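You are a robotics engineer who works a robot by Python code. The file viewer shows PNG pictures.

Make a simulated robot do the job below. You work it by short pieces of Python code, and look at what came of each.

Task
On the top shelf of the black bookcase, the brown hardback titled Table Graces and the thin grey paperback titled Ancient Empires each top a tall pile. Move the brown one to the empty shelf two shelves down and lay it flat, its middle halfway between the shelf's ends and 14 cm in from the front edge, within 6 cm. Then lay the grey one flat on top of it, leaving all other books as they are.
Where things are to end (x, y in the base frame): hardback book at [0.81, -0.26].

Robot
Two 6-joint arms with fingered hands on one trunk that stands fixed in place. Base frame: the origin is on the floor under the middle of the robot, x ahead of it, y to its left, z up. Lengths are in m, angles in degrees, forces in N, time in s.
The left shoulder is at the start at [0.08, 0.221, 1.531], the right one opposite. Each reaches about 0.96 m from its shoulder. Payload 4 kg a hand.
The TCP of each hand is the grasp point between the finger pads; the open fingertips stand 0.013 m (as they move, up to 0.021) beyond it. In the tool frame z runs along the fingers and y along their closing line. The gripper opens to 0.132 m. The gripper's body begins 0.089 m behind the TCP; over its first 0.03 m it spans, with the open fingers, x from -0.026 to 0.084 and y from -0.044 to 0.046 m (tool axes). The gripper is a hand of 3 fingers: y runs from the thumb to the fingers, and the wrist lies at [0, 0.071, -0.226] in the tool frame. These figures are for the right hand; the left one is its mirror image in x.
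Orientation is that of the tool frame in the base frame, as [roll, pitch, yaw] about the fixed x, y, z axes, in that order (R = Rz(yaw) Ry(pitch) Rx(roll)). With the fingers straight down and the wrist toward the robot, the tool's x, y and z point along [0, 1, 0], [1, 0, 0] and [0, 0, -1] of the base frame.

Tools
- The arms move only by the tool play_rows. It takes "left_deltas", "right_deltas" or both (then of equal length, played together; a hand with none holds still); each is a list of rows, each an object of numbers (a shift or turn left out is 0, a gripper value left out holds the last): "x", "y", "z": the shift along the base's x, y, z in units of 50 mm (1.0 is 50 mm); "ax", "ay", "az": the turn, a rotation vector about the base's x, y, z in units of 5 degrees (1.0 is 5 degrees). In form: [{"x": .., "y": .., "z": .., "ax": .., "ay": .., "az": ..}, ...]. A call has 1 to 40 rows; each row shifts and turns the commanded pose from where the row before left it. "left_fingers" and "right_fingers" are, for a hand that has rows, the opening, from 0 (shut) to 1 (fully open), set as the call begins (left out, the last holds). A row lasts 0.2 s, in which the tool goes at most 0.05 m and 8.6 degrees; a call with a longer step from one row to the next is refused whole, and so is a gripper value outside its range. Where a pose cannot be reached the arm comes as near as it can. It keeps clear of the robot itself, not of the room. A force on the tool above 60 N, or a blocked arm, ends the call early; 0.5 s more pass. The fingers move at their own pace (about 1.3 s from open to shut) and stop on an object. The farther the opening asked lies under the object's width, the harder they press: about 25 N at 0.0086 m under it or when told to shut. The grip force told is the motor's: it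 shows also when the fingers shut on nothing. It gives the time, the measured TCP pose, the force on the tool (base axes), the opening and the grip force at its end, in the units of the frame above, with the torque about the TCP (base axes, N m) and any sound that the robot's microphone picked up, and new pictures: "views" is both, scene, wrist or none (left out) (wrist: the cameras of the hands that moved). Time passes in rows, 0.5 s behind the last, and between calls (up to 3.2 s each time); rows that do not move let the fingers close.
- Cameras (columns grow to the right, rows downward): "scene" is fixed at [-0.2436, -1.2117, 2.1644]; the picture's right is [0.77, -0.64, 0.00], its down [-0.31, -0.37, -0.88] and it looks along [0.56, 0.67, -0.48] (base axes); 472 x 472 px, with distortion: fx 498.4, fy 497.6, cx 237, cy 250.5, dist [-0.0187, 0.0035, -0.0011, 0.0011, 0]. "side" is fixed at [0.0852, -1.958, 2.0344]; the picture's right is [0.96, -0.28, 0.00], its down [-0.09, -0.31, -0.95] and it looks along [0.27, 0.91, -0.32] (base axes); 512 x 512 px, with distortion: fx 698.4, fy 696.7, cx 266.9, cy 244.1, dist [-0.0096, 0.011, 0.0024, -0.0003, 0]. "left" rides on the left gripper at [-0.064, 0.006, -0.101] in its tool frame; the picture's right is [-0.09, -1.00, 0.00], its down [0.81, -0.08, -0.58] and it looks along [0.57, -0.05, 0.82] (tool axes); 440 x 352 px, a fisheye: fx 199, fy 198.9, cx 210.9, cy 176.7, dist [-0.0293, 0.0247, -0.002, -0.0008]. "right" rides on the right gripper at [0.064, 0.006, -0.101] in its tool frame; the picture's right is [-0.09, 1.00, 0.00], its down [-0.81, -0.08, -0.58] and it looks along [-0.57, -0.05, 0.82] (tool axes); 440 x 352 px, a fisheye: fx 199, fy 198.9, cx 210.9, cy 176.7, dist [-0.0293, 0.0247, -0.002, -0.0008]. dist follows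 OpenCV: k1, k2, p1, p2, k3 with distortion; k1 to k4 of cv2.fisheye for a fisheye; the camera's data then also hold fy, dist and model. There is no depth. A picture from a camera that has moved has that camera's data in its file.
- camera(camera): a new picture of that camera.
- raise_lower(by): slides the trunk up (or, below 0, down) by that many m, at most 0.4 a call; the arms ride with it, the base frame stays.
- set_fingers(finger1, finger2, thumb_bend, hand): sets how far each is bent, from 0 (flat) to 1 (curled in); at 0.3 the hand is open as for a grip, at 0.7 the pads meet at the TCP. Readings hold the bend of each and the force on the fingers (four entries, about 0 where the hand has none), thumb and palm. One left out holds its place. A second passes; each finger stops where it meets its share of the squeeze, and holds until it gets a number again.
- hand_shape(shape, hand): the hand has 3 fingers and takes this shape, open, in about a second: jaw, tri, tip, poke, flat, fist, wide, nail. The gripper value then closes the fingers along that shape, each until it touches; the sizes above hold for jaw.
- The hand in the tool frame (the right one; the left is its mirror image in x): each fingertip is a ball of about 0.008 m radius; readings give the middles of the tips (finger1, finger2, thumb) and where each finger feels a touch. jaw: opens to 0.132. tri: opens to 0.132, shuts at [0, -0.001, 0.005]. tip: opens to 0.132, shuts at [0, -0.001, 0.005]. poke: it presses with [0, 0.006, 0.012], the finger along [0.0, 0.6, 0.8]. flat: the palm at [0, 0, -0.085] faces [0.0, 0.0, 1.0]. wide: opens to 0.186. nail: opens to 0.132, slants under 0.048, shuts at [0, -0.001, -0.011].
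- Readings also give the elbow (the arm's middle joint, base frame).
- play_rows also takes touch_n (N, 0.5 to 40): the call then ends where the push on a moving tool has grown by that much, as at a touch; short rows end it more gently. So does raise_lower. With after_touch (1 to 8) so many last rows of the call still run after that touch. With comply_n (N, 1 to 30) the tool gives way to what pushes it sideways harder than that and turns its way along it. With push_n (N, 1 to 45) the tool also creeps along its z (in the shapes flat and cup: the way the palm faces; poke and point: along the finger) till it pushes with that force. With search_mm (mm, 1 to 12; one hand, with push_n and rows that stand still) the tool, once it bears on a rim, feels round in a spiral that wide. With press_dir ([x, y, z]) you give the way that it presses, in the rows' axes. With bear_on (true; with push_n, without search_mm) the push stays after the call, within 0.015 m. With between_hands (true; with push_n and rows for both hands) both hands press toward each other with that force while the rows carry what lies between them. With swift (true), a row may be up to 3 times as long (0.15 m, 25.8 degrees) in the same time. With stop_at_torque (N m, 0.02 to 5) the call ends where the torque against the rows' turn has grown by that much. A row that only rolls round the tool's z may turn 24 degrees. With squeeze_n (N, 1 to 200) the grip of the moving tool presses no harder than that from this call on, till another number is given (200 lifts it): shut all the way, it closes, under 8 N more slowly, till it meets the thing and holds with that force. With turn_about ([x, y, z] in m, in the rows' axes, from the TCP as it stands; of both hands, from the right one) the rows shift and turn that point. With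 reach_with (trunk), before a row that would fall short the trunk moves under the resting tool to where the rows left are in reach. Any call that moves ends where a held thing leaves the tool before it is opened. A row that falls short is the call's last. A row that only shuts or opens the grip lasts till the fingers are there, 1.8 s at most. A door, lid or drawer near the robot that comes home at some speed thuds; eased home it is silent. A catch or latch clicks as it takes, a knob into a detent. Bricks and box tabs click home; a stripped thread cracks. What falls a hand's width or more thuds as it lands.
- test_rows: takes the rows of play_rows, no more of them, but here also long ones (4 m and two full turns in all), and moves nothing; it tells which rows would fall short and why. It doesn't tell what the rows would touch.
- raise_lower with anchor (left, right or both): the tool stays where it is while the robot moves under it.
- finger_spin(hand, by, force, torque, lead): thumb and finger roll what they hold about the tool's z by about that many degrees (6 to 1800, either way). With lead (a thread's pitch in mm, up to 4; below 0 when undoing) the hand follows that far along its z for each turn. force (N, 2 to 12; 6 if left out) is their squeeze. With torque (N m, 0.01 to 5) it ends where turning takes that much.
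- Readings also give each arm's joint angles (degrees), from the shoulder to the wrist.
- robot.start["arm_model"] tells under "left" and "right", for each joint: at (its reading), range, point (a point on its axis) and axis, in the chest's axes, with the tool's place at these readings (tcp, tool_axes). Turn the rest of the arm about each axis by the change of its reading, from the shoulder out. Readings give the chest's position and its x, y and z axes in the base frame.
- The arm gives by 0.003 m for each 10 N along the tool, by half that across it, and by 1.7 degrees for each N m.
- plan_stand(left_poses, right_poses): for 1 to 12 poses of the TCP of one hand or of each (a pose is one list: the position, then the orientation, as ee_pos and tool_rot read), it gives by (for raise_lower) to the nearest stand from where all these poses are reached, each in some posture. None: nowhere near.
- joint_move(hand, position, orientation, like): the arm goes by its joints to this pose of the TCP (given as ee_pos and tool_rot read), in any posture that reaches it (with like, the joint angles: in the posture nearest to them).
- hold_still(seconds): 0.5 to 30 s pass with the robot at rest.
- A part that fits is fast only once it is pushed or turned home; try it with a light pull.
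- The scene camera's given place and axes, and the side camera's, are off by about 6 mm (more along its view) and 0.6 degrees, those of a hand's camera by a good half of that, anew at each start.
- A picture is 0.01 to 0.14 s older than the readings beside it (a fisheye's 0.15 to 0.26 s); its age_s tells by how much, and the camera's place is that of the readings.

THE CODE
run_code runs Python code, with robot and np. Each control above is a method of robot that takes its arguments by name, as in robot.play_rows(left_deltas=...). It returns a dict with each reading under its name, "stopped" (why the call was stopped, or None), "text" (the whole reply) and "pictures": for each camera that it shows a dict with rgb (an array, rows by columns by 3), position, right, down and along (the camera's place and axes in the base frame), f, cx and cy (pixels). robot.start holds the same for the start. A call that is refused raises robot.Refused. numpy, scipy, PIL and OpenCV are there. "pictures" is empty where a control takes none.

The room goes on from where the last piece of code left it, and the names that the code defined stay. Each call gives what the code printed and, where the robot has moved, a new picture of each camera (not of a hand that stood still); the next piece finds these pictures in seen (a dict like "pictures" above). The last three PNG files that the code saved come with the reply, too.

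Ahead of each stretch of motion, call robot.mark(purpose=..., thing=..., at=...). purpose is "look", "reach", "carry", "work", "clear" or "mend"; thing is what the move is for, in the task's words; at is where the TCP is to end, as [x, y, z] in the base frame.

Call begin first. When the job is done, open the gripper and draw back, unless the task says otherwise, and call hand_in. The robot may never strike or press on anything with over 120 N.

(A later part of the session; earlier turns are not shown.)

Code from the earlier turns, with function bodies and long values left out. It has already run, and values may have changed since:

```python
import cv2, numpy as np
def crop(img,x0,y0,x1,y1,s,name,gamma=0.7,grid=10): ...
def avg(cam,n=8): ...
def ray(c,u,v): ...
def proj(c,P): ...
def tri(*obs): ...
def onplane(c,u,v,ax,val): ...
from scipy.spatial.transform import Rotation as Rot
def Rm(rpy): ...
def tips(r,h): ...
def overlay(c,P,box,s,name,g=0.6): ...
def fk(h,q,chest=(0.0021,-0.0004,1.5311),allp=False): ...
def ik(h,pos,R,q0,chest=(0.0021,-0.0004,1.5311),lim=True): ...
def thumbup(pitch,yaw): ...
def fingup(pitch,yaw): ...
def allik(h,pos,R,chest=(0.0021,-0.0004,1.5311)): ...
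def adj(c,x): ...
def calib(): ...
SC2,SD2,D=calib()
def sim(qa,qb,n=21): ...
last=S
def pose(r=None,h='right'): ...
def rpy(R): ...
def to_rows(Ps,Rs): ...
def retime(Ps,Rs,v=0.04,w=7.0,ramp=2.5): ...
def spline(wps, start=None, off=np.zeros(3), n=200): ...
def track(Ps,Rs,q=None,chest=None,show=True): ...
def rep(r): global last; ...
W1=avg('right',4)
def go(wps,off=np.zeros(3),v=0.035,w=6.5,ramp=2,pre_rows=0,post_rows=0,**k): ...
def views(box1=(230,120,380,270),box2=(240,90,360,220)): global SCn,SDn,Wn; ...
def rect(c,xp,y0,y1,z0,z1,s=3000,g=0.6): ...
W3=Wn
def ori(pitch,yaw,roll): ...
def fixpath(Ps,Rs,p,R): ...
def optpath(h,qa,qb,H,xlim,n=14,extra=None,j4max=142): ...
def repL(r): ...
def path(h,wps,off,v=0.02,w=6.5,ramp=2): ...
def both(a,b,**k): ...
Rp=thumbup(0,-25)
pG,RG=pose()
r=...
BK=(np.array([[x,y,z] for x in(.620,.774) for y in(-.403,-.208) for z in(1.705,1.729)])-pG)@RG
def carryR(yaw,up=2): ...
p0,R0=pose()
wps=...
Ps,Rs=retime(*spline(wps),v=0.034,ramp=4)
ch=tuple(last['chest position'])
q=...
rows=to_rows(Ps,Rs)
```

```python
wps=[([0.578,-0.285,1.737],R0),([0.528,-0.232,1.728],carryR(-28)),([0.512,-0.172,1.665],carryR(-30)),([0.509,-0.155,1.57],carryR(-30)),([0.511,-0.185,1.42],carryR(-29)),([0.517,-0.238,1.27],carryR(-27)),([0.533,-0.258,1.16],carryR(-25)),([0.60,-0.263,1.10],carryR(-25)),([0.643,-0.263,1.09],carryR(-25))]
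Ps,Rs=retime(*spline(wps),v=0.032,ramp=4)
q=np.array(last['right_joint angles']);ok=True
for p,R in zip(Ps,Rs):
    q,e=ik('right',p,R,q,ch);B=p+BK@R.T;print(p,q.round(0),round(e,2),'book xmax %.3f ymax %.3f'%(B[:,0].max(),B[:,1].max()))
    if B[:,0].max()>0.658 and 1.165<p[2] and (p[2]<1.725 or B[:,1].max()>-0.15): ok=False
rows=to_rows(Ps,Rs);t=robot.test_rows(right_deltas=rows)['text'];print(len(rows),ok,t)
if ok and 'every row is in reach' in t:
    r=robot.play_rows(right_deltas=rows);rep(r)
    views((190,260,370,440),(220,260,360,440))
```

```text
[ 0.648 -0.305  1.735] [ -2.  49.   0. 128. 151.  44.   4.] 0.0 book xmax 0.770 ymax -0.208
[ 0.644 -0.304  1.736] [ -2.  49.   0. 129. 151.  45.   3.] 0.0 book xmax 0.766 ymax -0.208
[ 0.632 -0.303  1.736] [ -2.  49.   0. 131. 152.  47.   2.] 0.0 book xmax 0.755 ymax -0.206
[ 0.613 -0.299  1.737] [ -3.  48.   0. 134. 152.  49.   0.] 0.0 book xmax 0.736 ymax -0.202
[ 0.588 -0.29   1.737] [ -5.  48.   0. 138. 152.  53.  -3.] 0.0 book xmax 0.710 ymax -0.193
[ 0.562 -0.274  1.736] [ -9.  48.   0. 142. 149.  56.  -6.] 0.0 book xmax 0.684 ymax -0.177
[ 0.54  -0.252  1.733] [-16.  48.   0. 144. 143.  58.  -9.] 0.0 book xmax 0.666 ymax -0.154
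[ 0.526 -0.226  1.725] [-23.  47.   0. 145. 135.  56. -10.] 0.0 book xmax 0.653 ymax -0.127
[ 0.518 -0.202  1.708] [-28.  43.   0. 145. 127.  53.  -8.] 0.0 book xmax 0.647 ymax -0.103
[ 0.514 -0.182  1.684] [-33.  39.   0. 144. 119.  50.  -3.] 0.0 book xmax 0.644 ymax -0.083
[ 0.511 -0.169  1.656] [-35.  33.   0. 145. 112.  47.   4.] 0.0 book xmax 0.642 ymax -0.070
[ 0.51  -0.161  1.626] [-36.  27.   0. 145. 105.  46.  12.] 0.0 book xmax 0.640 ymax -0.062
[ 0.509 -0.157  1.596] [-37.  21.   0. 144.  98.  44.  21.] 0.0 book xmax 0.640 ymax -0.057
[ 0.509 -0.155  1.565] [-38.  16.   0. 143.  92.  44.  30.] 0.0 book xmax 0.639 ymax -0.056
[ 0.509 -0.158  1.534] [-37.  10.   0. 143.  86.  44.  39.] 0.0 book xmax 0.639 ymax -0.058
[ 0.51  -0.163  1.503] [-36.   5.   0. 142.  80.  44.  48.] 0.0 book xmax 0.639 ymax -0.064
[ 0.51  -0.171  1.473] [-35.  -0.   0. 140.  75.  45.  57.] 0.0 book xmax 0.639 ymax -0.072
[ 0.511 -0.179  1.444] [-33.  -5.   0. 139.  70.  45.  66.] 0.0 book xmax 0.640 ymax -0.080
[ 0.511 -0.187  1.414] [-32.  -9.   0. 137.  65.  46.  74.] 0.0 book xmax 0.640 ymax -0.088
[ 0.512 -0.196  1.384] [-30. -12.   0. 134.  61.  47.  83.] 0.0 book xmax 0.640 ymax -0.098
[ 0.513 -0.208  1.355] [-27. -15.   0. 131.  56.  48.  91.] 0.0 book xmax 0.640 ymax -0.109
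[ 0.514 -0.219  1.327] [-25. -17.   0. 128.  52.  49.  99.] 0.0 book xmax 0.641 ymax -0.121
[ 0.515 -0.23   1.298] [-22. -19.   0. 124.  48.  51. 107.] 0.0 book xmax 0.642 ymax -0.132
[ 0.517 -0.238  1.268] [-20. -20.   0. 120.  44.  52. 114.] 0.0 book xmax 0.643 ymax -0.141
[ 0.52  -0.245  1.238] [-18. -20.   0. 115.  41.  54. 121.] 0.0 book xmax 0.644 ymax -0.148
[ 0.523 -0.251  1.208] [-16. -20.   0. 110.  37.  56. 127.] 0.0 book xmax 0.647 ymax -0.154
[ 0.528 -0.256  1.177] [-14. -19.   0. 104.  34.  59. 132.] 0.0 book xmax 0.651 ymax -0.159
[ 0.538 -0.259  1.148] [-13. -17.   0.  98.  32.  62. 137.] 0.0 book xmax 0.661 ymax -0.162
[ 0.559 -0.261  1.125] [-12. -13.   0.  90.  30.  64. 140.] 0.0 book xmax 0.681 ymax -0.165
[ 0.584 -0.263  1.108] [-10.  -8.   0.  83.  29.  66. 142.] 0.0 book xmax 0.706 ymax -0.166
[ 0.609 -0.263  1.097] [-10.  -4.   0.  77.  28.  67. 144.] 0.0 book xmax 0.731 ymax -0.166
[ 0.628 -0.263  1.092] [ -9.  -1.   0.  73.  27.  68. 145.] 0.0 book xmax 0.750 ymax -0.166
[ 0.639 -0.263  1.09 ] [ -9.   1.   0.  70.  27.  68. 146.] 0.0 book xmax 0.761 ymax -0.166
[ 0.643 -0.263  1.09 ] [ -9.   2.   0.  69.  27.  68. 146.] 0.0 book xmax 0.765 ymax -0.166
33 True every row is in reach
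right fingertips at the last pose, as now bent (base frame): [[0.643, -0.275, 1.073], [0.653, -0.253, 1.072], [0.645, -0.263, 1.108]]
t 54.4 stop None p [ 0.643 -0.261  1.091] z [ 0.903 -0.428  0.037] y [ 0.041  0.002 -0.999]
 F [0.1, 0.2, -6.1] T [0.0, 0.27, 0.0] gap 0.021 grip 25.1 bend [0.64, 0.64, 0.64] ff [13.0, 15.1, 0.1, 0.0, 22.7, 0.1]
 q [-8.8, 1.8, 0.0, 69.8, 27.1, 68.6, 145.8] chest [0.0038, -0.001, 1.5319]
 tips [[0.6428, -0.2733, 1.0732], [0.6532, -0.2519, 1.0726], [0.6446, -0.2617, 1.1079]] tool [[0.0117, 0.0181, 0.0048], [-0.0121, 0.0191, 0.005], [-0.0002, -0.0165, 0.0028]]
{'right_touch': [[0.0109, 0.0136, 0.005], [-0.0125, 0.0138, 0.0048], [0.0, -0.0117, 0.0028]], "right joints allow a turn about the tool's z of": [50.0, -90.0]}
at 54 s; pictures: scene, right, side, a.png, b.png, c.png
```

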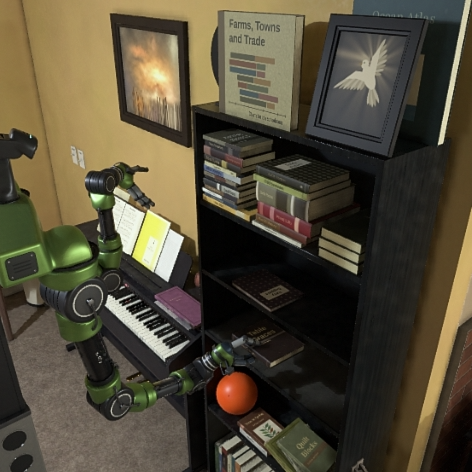

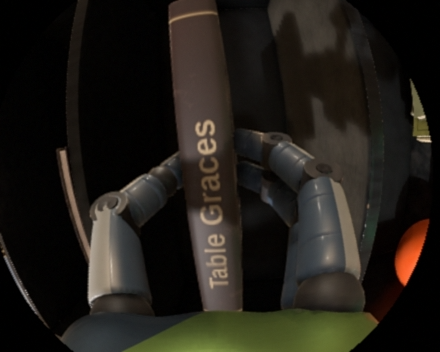

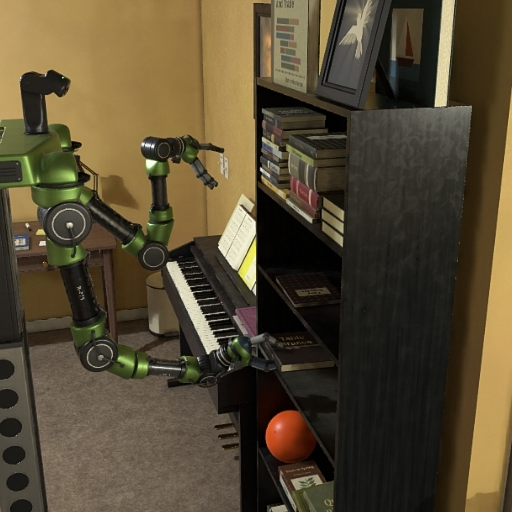

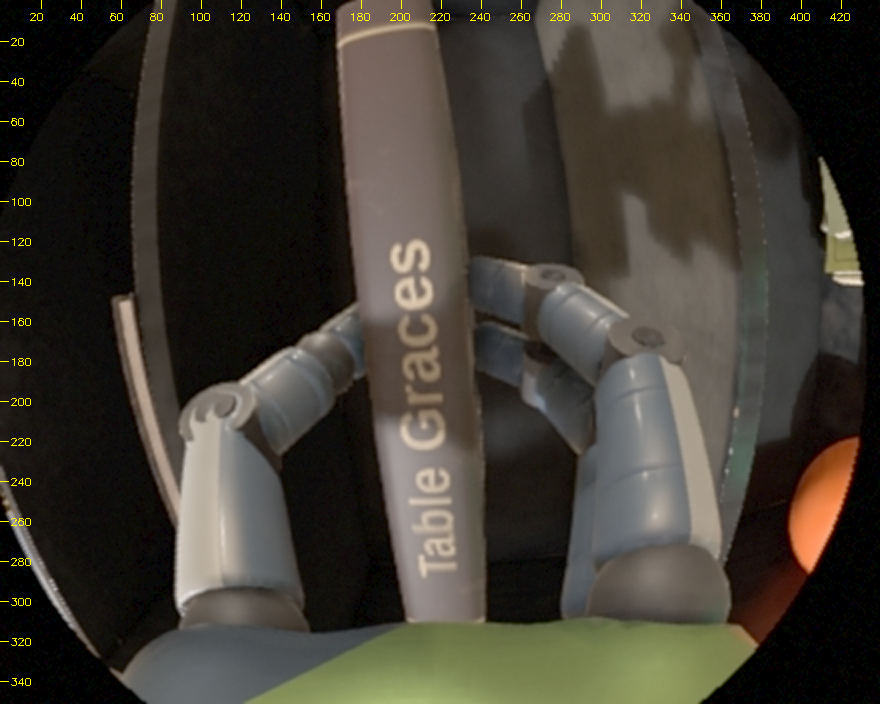

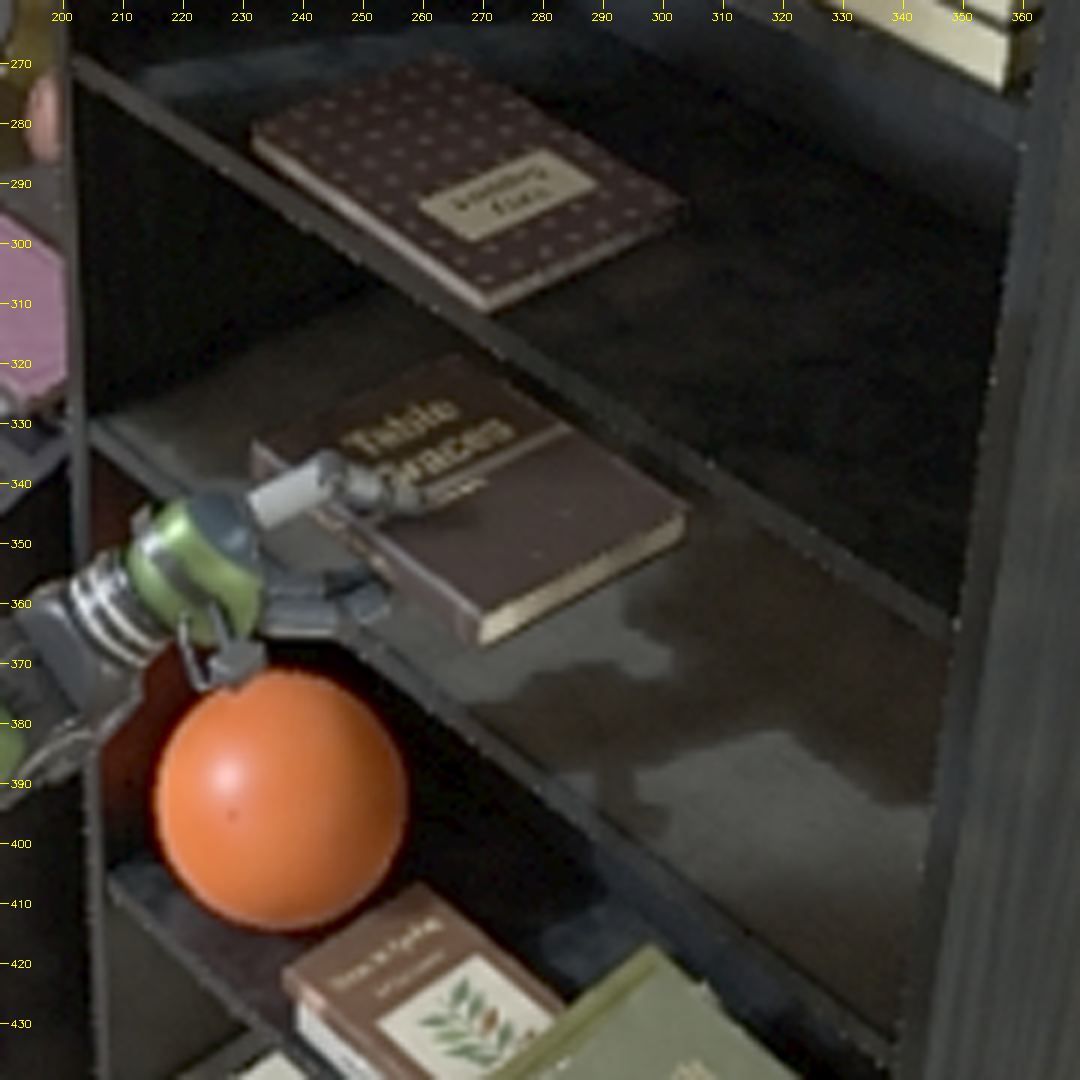

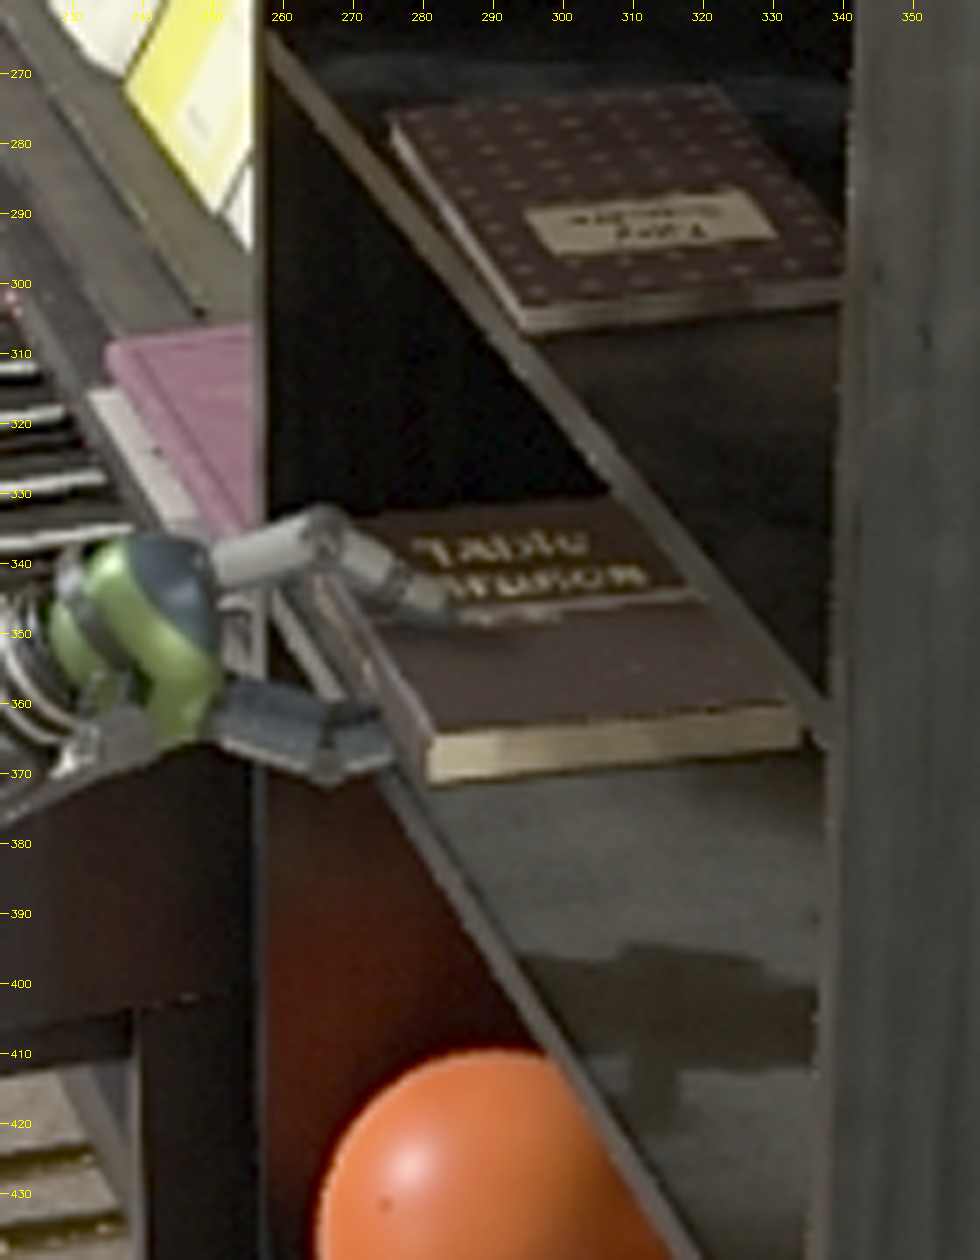

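```python
W5=Wn
r=robot.raise_lower(by=-0.10);rep(r)
views((190,280,370,440),(220,300,360,440));W6=Wn
for uv in[(367.5,150),(364,80),(366,200)]: print(onplane(W5,*uv,2,0.957),onplane(W5,*uv,0,0.670))
print(onplane(SD2,297,400,0,0.670),onplane(SC2,280,388,0,0.670))
```

```text
t 56.3 stop None p [ 0.641 -0.261  0.992] z [ 0.905 -0.424  0.035] y [ 0.039  0.001 -0.999]
 F [-0.3, 0.9, -5.8] T [-0.03, 0.26, -0.03] gap 0.0211 grip 25.0 bend [0.64, 0.64, 0.64] ff [12.8, 15.4, 0.1, 0.1, 22.9, 0.0]
 q [-8.7, 1.7, 0.0, 70.0, 27.1, 68.5, 145.8] chest [0.004, -0.0004, 1.4315]
 tips [[0.6413, -0.2738, 0.9734], [0.6516, -0.2523, 0.9728], [0.6436, -0.262, 1.0092]] tool [[0.0117, 0.0181, 0.0048], [-0.0121, 0.0191, 0.005], [-0.0006, -0.0176, 0.0031]]
{'right_touch': [[0.0111, 0.0132, 0.0055], [-0.0114, 0.0134, 0.0048], [0.0002, -0.012, 0.0028]]}
[ 0.667 -0.266  0.957] [ 0.67  -0.265  0.955]
[ 0.663 -0.327  0.957] [ 0.67  -0.329  0.951]
[ 0.666 -0.221  0.957] [ 0.67  -0.219  0.953]
[ 0.67  -0.325  0.967] [ 0.67  -0.352  0.959]
at 56 s; pictures: scene, right, left, side, a.png, b.png, c.png
```

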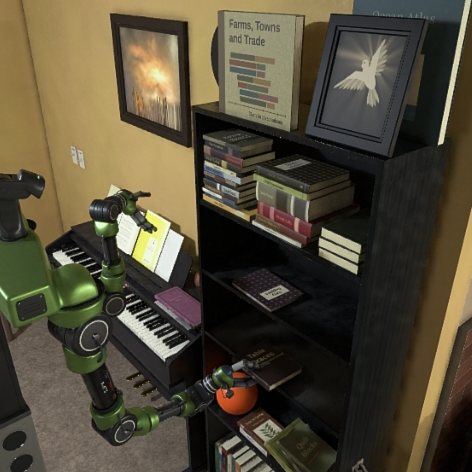

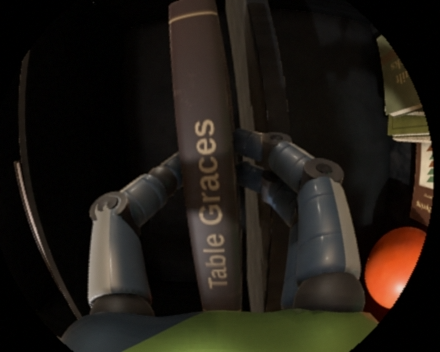

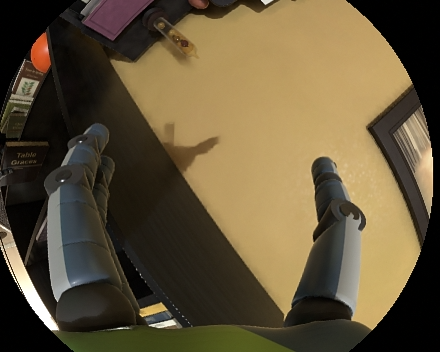

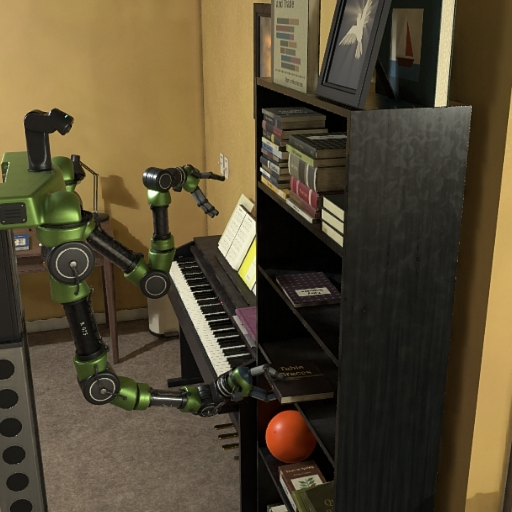

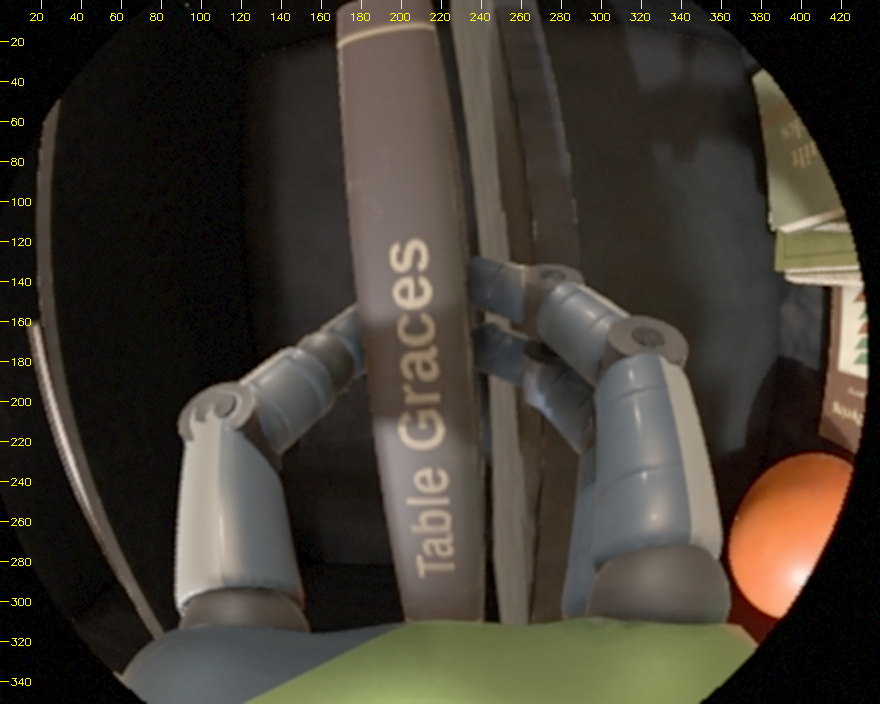

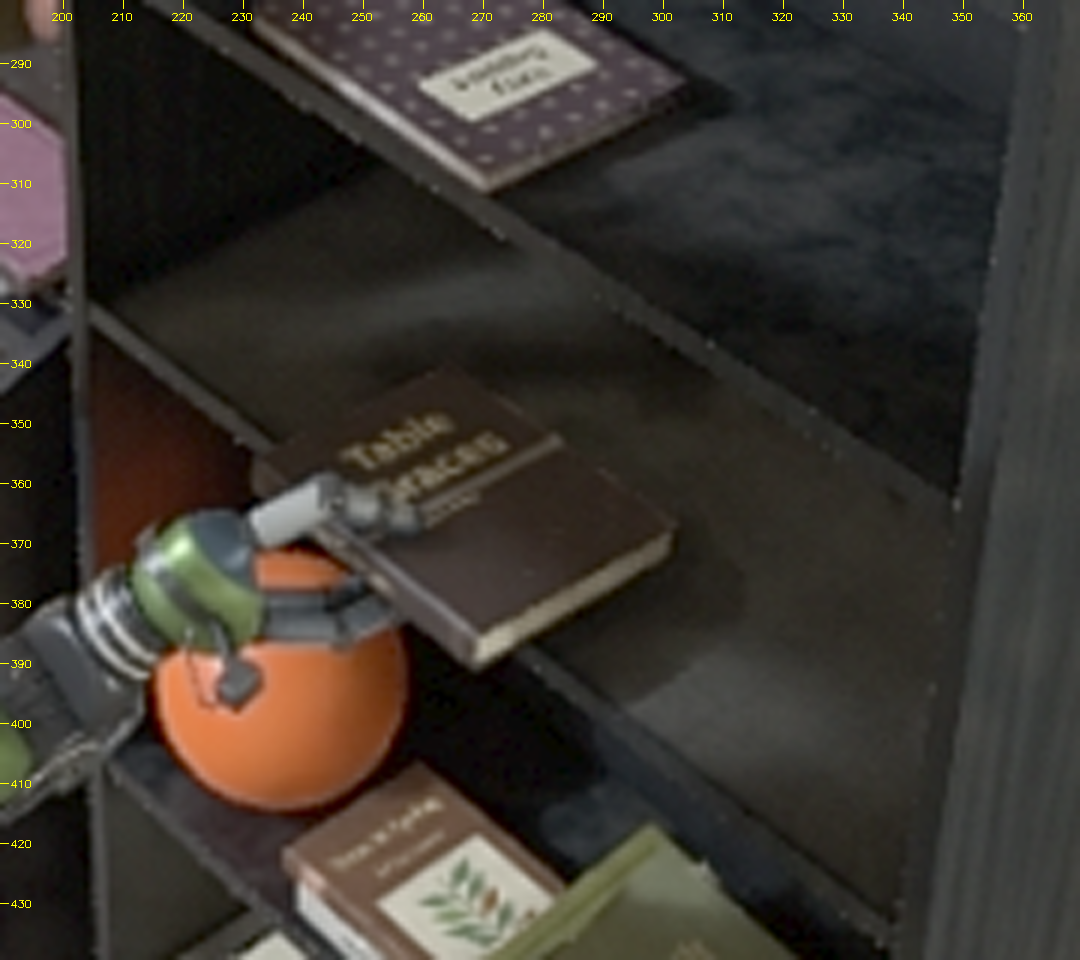

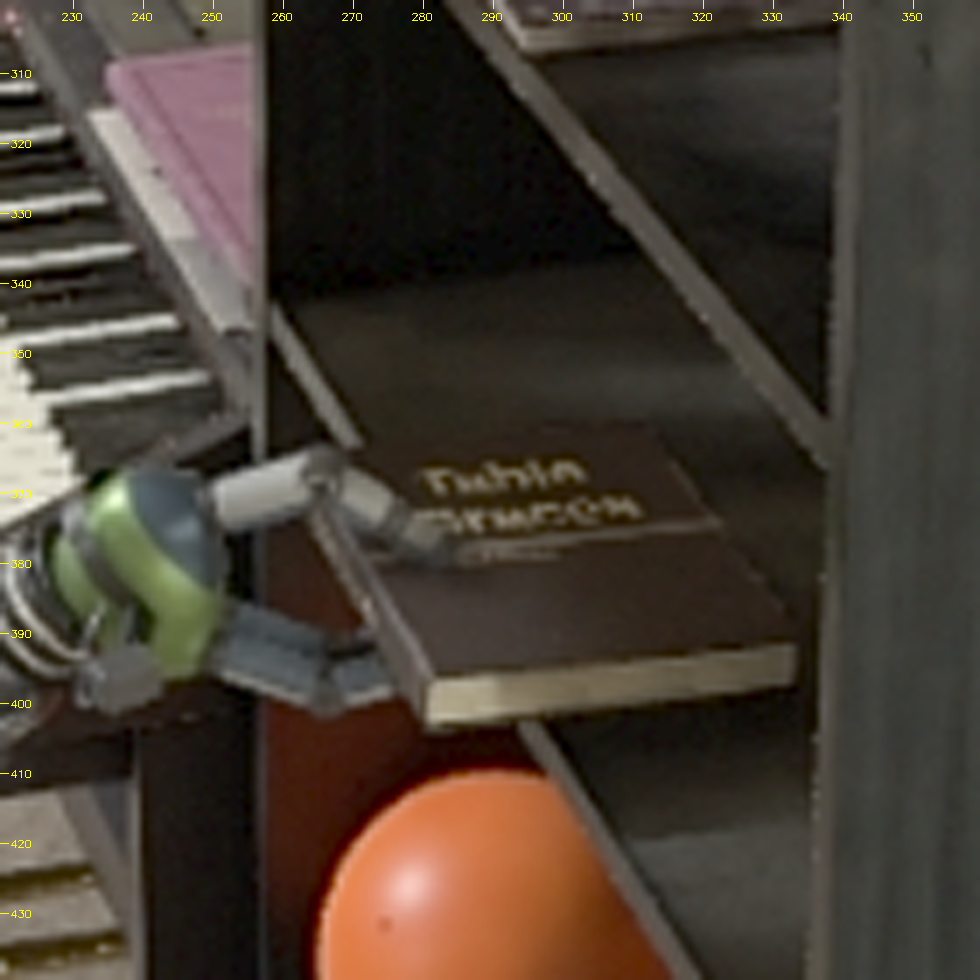

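```python
def edge_xz(*obs):
    A=[];b=[]
    for c,u,v in obs:
        o,d=ray(c,u,v);n=np.array([-d[2],d[0]]);n/=np.linalg.norm(n);A.append(n);b.append(n@o[[0,2]])
    return np.linalg.lstsq(np.array(A),np.array(b),rcond=None)[0].round(4)
print('top edge',edge_xz((W5,367.5,150),(W6,266.5,115)),'bottom',edge_xz((W5,382,140),(W6,287.5,110)))
print('shelf2 bottom edge',edge_xz((W5,78,100),(W6,25,100)),'top',edge_xz((W5,66,100),(W6,18,100)))
for n,a,b in[('FR top',(268.7,386),(280.7,397)),('BR top',(302.5,366.5),(334,391.5)),('BL top',(264,340.5),(312,359.5))]: print(n,tri((SCn,*a),(SDn,*b)))
p,R=pose();print(p+BK@R.T)
```

```text
top edge [0.678 0.948] bottom [0.673 0.932]
shelf2 bottom edge [0.67  1.214] top [0.667 1.229]
FR top (array([ 0.612, -0.356,  1.006]), [0.0007, 0.0007])
BR top (array([ 0.77 , -0.357,  0.997]), [0.0019, 0.0019])
BL top (array([ 0.774, -0.16 ,  0.992]), [0.0022, 0.0022])
[[ 0.609 -0.359  0.979]
 [ 0.608 -0.359  1.003]
 [ 0.61  -0.164  0.979]
 [ 0.609 -0.164  1.003]
 [ 0.763 -0.36   0.984]
 [ 0.762 -0.36   1.008]
 [ 0.764 -0.165  0.984]
 [ 0.763 -0.165  1.008]]
at 56 s; pictures: none, as the robot has not moved
```

```python
robot.mark(purpose='carry',thing='brown hardback Table Graces',at=[0.648,-0.263,0.963])
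Rs_=carryR(-25,4.5)
r=go([([0.648,-0.263,0.974],Rs_)],v=0.007)
r=robot.play_rows(right_deltas=[{'z':-0.04}]*9,touch_n=5.5);rep(r)
views((190,280,370,440),(220,330,360,450))
```

```text
t 57.6 stop None p [ 0.649 -0.264  0.974] z [ 0.903 -0.424  0.066] y [ 0.075  0.004 -0.997]
 F [0.0, -0.2, -6.2] T [-0.01, 0.26, 0.02] gap 0.0211 grip 24.9 bend [0.64, 0.64, 0.64] ff [12.7, 15.5, 0.0, 0.0, 22.8, 0.1]
 q [-8.3, 5.5, 0.0, 60.9, 25.6, 74.9, 149.6] chest [0.0045, -0.0003, 1.4314]
 tips [[0.65, -0.2764, 0.9555], [0.6604, -0.2549, 0.9553], [0.651, -0.2646, 0.9914]] tool [[0.0117, 0.0181, 0.0048], [-0.0121, 0.0191, 0.005], [-0.0006, -0.0176, 0.0031]]
{'right_touch': [[0.0117, 0.0125, 0.0051], [-0.0121, 0.0136, 0.005], [0.0, -0.0122, 0.0032]], "right joints allow a turn about the tool's z of": [40.0, -100.0]}
t 59.8 stop stopped in row 8 (right hand): the force on the tool changed by as much as was asked; the commanded pose now lies on the row's line, as far along as the tool got p [ 0.648 -0.264  0.963] z [ 0.902 -0.425  0.073] y [ 0.08  -0.001 -0.997]
 F [0.8, 0.3, -2.8] T [0.02, 0.12, -0.01] gap 0.0211 grip 24.6 bend [0.64, 0.64, 0.64] ff [12.8, 14.2, 0.0, 0.0, 23.9, 0.1]
 q [-8.2, 6.8, 0.0, 56.9, 25.0, 77.5, 150.8] chest [0.0043, -0.0002, 1.4314]
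 tips [[0.6493, -0.2767, 0.9448], [0.6597, -0.2548, 0.9463], [0.6508, -0.2658, 0.9815]] tool [[0.0117, 0.0181, 0.0048], [-0.0125, 0.0174, 0.005], [0.0, -0.0184, 0.0042]]
{'right_touch': [[0.0106, 0.0133, 0.0042], [-0.0118, 0.0128, 0.005], [0.0006, -0.0122, 0.0028]], "right joints allow a turn about the tool's z of": [40.0, -100.0], 'stopped in row 8 (right hand)': "the force on the tool changed by as much as was asked; the commanded pose now lies on the row's line, as far along as the tool got"}
at 60 s; pictures: scene, right, side, a.png, b.png, c.png
```

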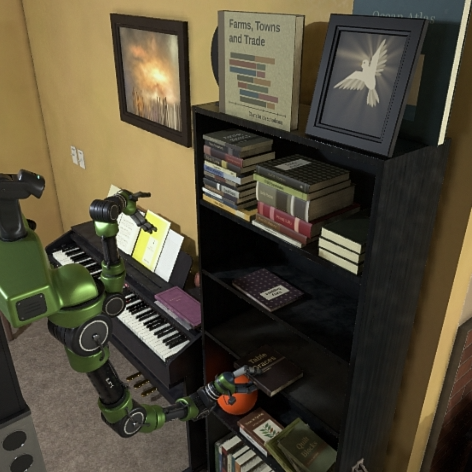

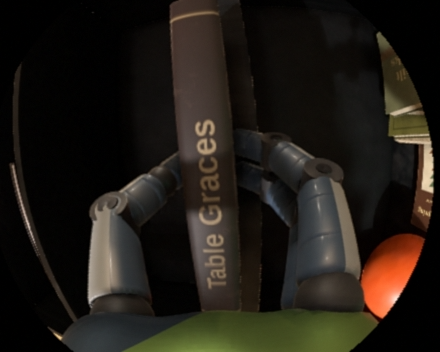

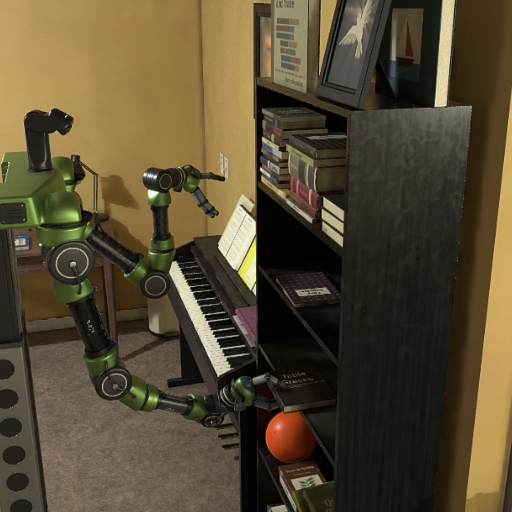

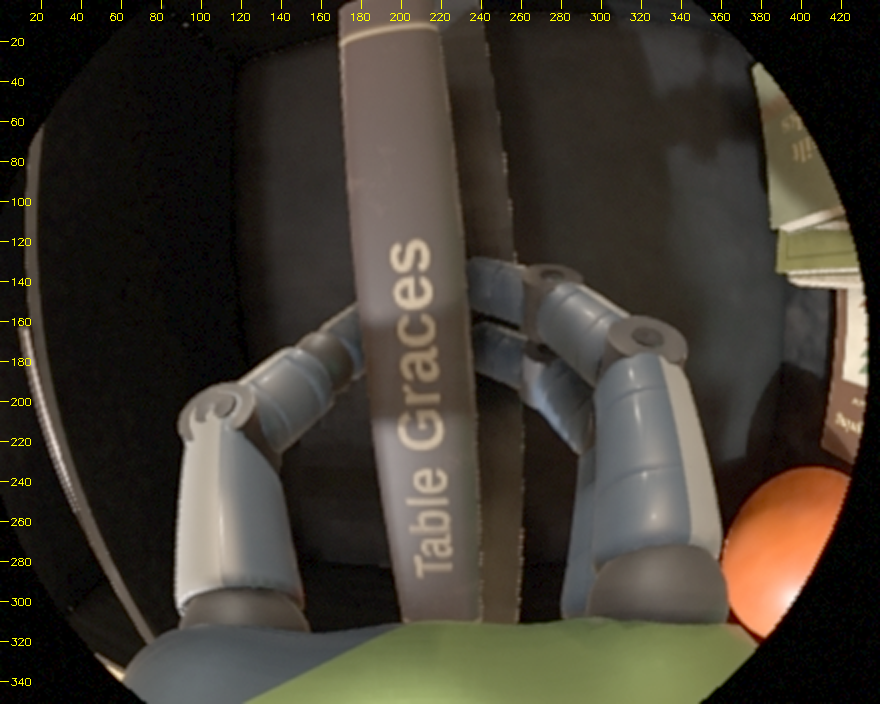

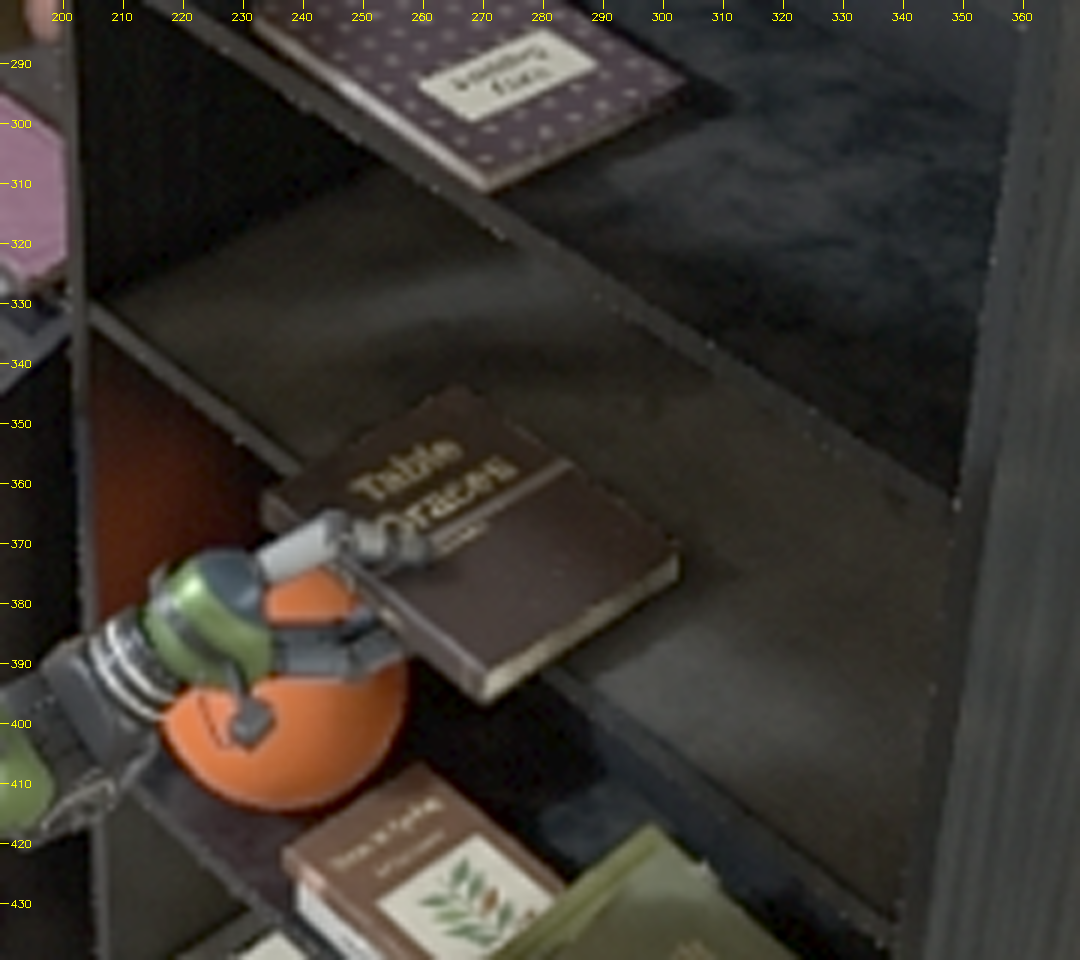

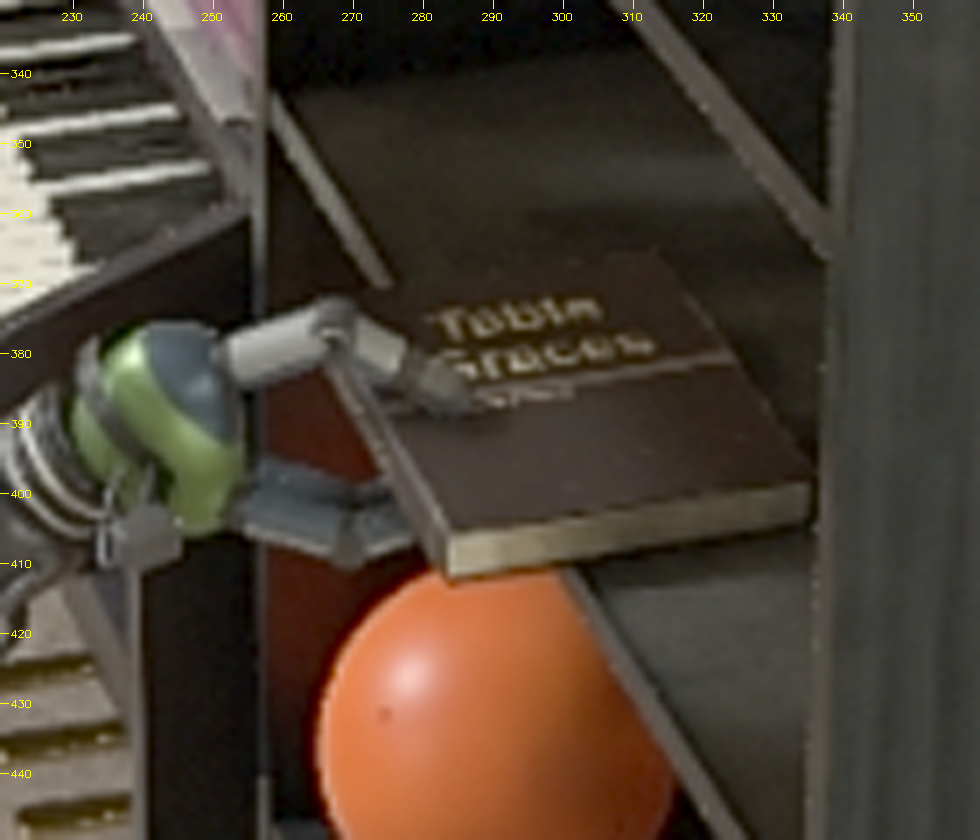

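```python
F2=np.array([-0.0125,0.0746,0.0048]);Rpush=thumbup(3,-22)
p,R=pose();t0=p+R@F2
robot.mark(purpose='reach',thing='brown hardback Table Graces',at=[float(x) for x in np.array([0.600,-0.264,0.966])-Rpush@F2])
r=go([([0.622,t0[1]-0.002,t0[2]+0.006],thumbup(-2,-24)),([0.596,-0.261,0.925],thumbup(1,-23)),([0.600,-0.264,0.966],Rpush)],off=F2,v=0.018,pre_rows=2,right_fingers=1.0)
views((190,280,370,440),(220,330,360,450))
```

```text
t 64.7 stop None p [ 0.595 -0.274  1.041] z [ 0.926 -0.374 -0.052] y [-0.048  0.021 -0.999]
 F [0.2, -0.5, -0.5] T [0.01, 0.0, -0.02] gap 0.1309 grip 0.1 bend [0.3, 0.3, 0.31] ff [0.0, 0.0, 0.0, 0.1, 0.0, 0.0]
 q [-6.1, -10.8, 0.0, 94.9, 29.2, 50.5, 142.6] chest [0.0037, 0.0004, 1.4319]
 tips [[0.5917, -0.2857, 0.9668], [0.6005, -0.2628, 0.9669], [0.6027, -0.2767, 1.116]] tool [[0.0126, 0.0742, 0.0049], [-0.012, 0.0742, 0.0045], [-0.0002, -0.0751, 0.0039]]
{"right joints allow a turn about the tool's z of": [90.0, -60.0]}
at 65 s; pictures: scene, right, side, a.png, b.png, c.png
```

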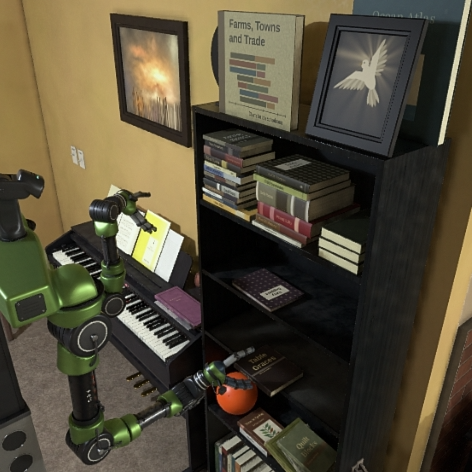

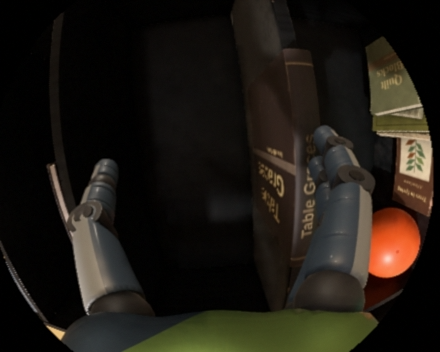

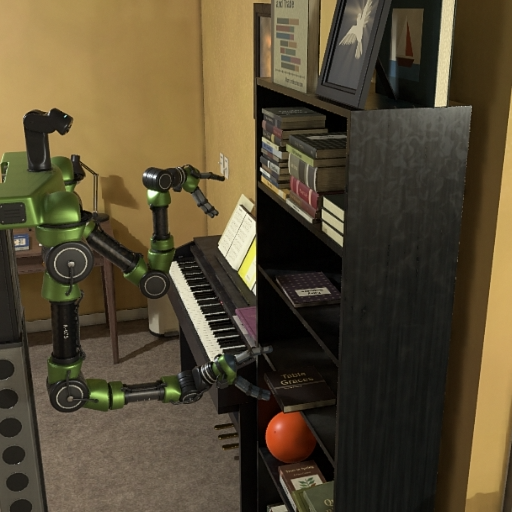

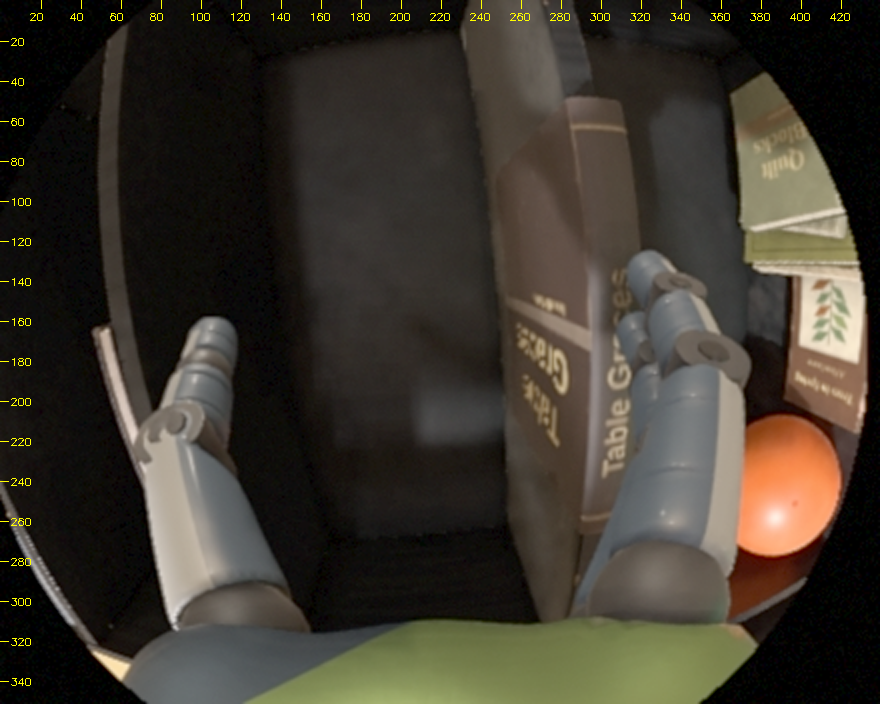

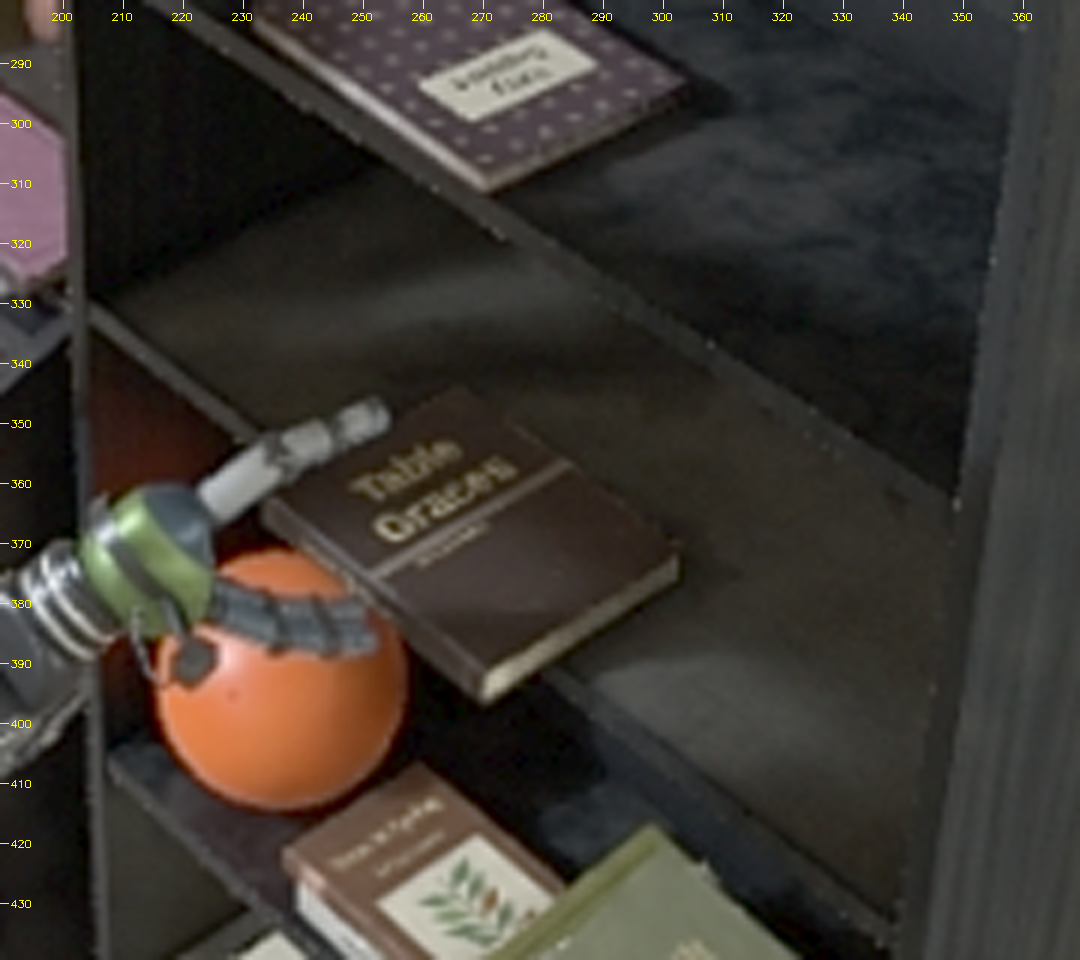

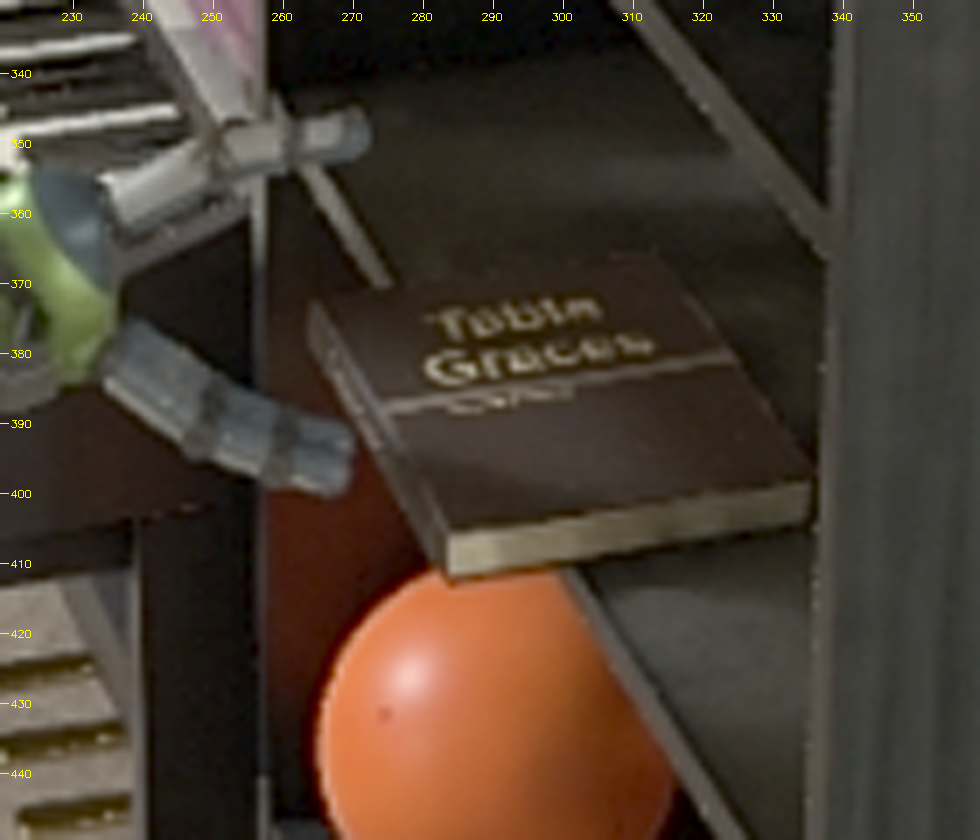

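```python
FR=tri((Wn,282.5,48),(SCn,270.3,393),(SDn,283.5,406))[0];FL=tri((Wn,289,266),(SCn,232.7,362),(SDn,264,373))[0];print(FR,FL)
yc=(FR[1]+FL[1])/2;print(yc)
yc=float(np.clip(yc,-0.267,-0.259))
F2=np.array(last['right_fingertips'][1])
robot.mark(purpose='carry',thing='brown hardback Table Graces',at=[float(x) for x in np.array([0.725,yc,0.966])-Rpush@F2])
r=go([([0.612,yc,0.966],Rpush),([0.725,yc,0.966],Rpush)],off=F2,v=0.011,ramp=3)
views((190,280,370,440),(220,330,360,450))
```

```text
[ 0.617 -0.36   0.977] [ 0.62  -0.166  0.976]
-0.2626
t 67.9 stop None p [ 0.72  -0.275  1.039] z [ 0.926 -0.374 -0.056] y [-0.052  0.019 -0.998]
 F [-2.9, -1.6, 0.1] T [0.0, 0.2, 0.02] gap 0.131 grip 0.1 bend [0.3, 0.3, 0.31] ff [0.0, 2.6, 0.0, 0.0, 0.0, 0.0]
 q [-4.3, 8.3, 0.0, 74.0, 27.1, 51.0, 145.5] chest [0.0041, 0.0004, 1.4319]
 tips [[0.7157, -0.2874, 0.9651], [0.7255, -0.2651, 0.9644], [0.7274, -0.278, 1.1142]] tool [[0.0126, 0.0742, 0.0049], [-0.0117, 0.0748, 0.0057], [-0.0002, -0.0751, 0.0039]]
{'right_touch': [None, [-0.0148, 0.0775, 0.0118], None], "right joints allow a turn about the tool's z of": [80.0, -70.0]}
at 68 s; pictures: scene, right, side, a.png, b.png, c.png
```

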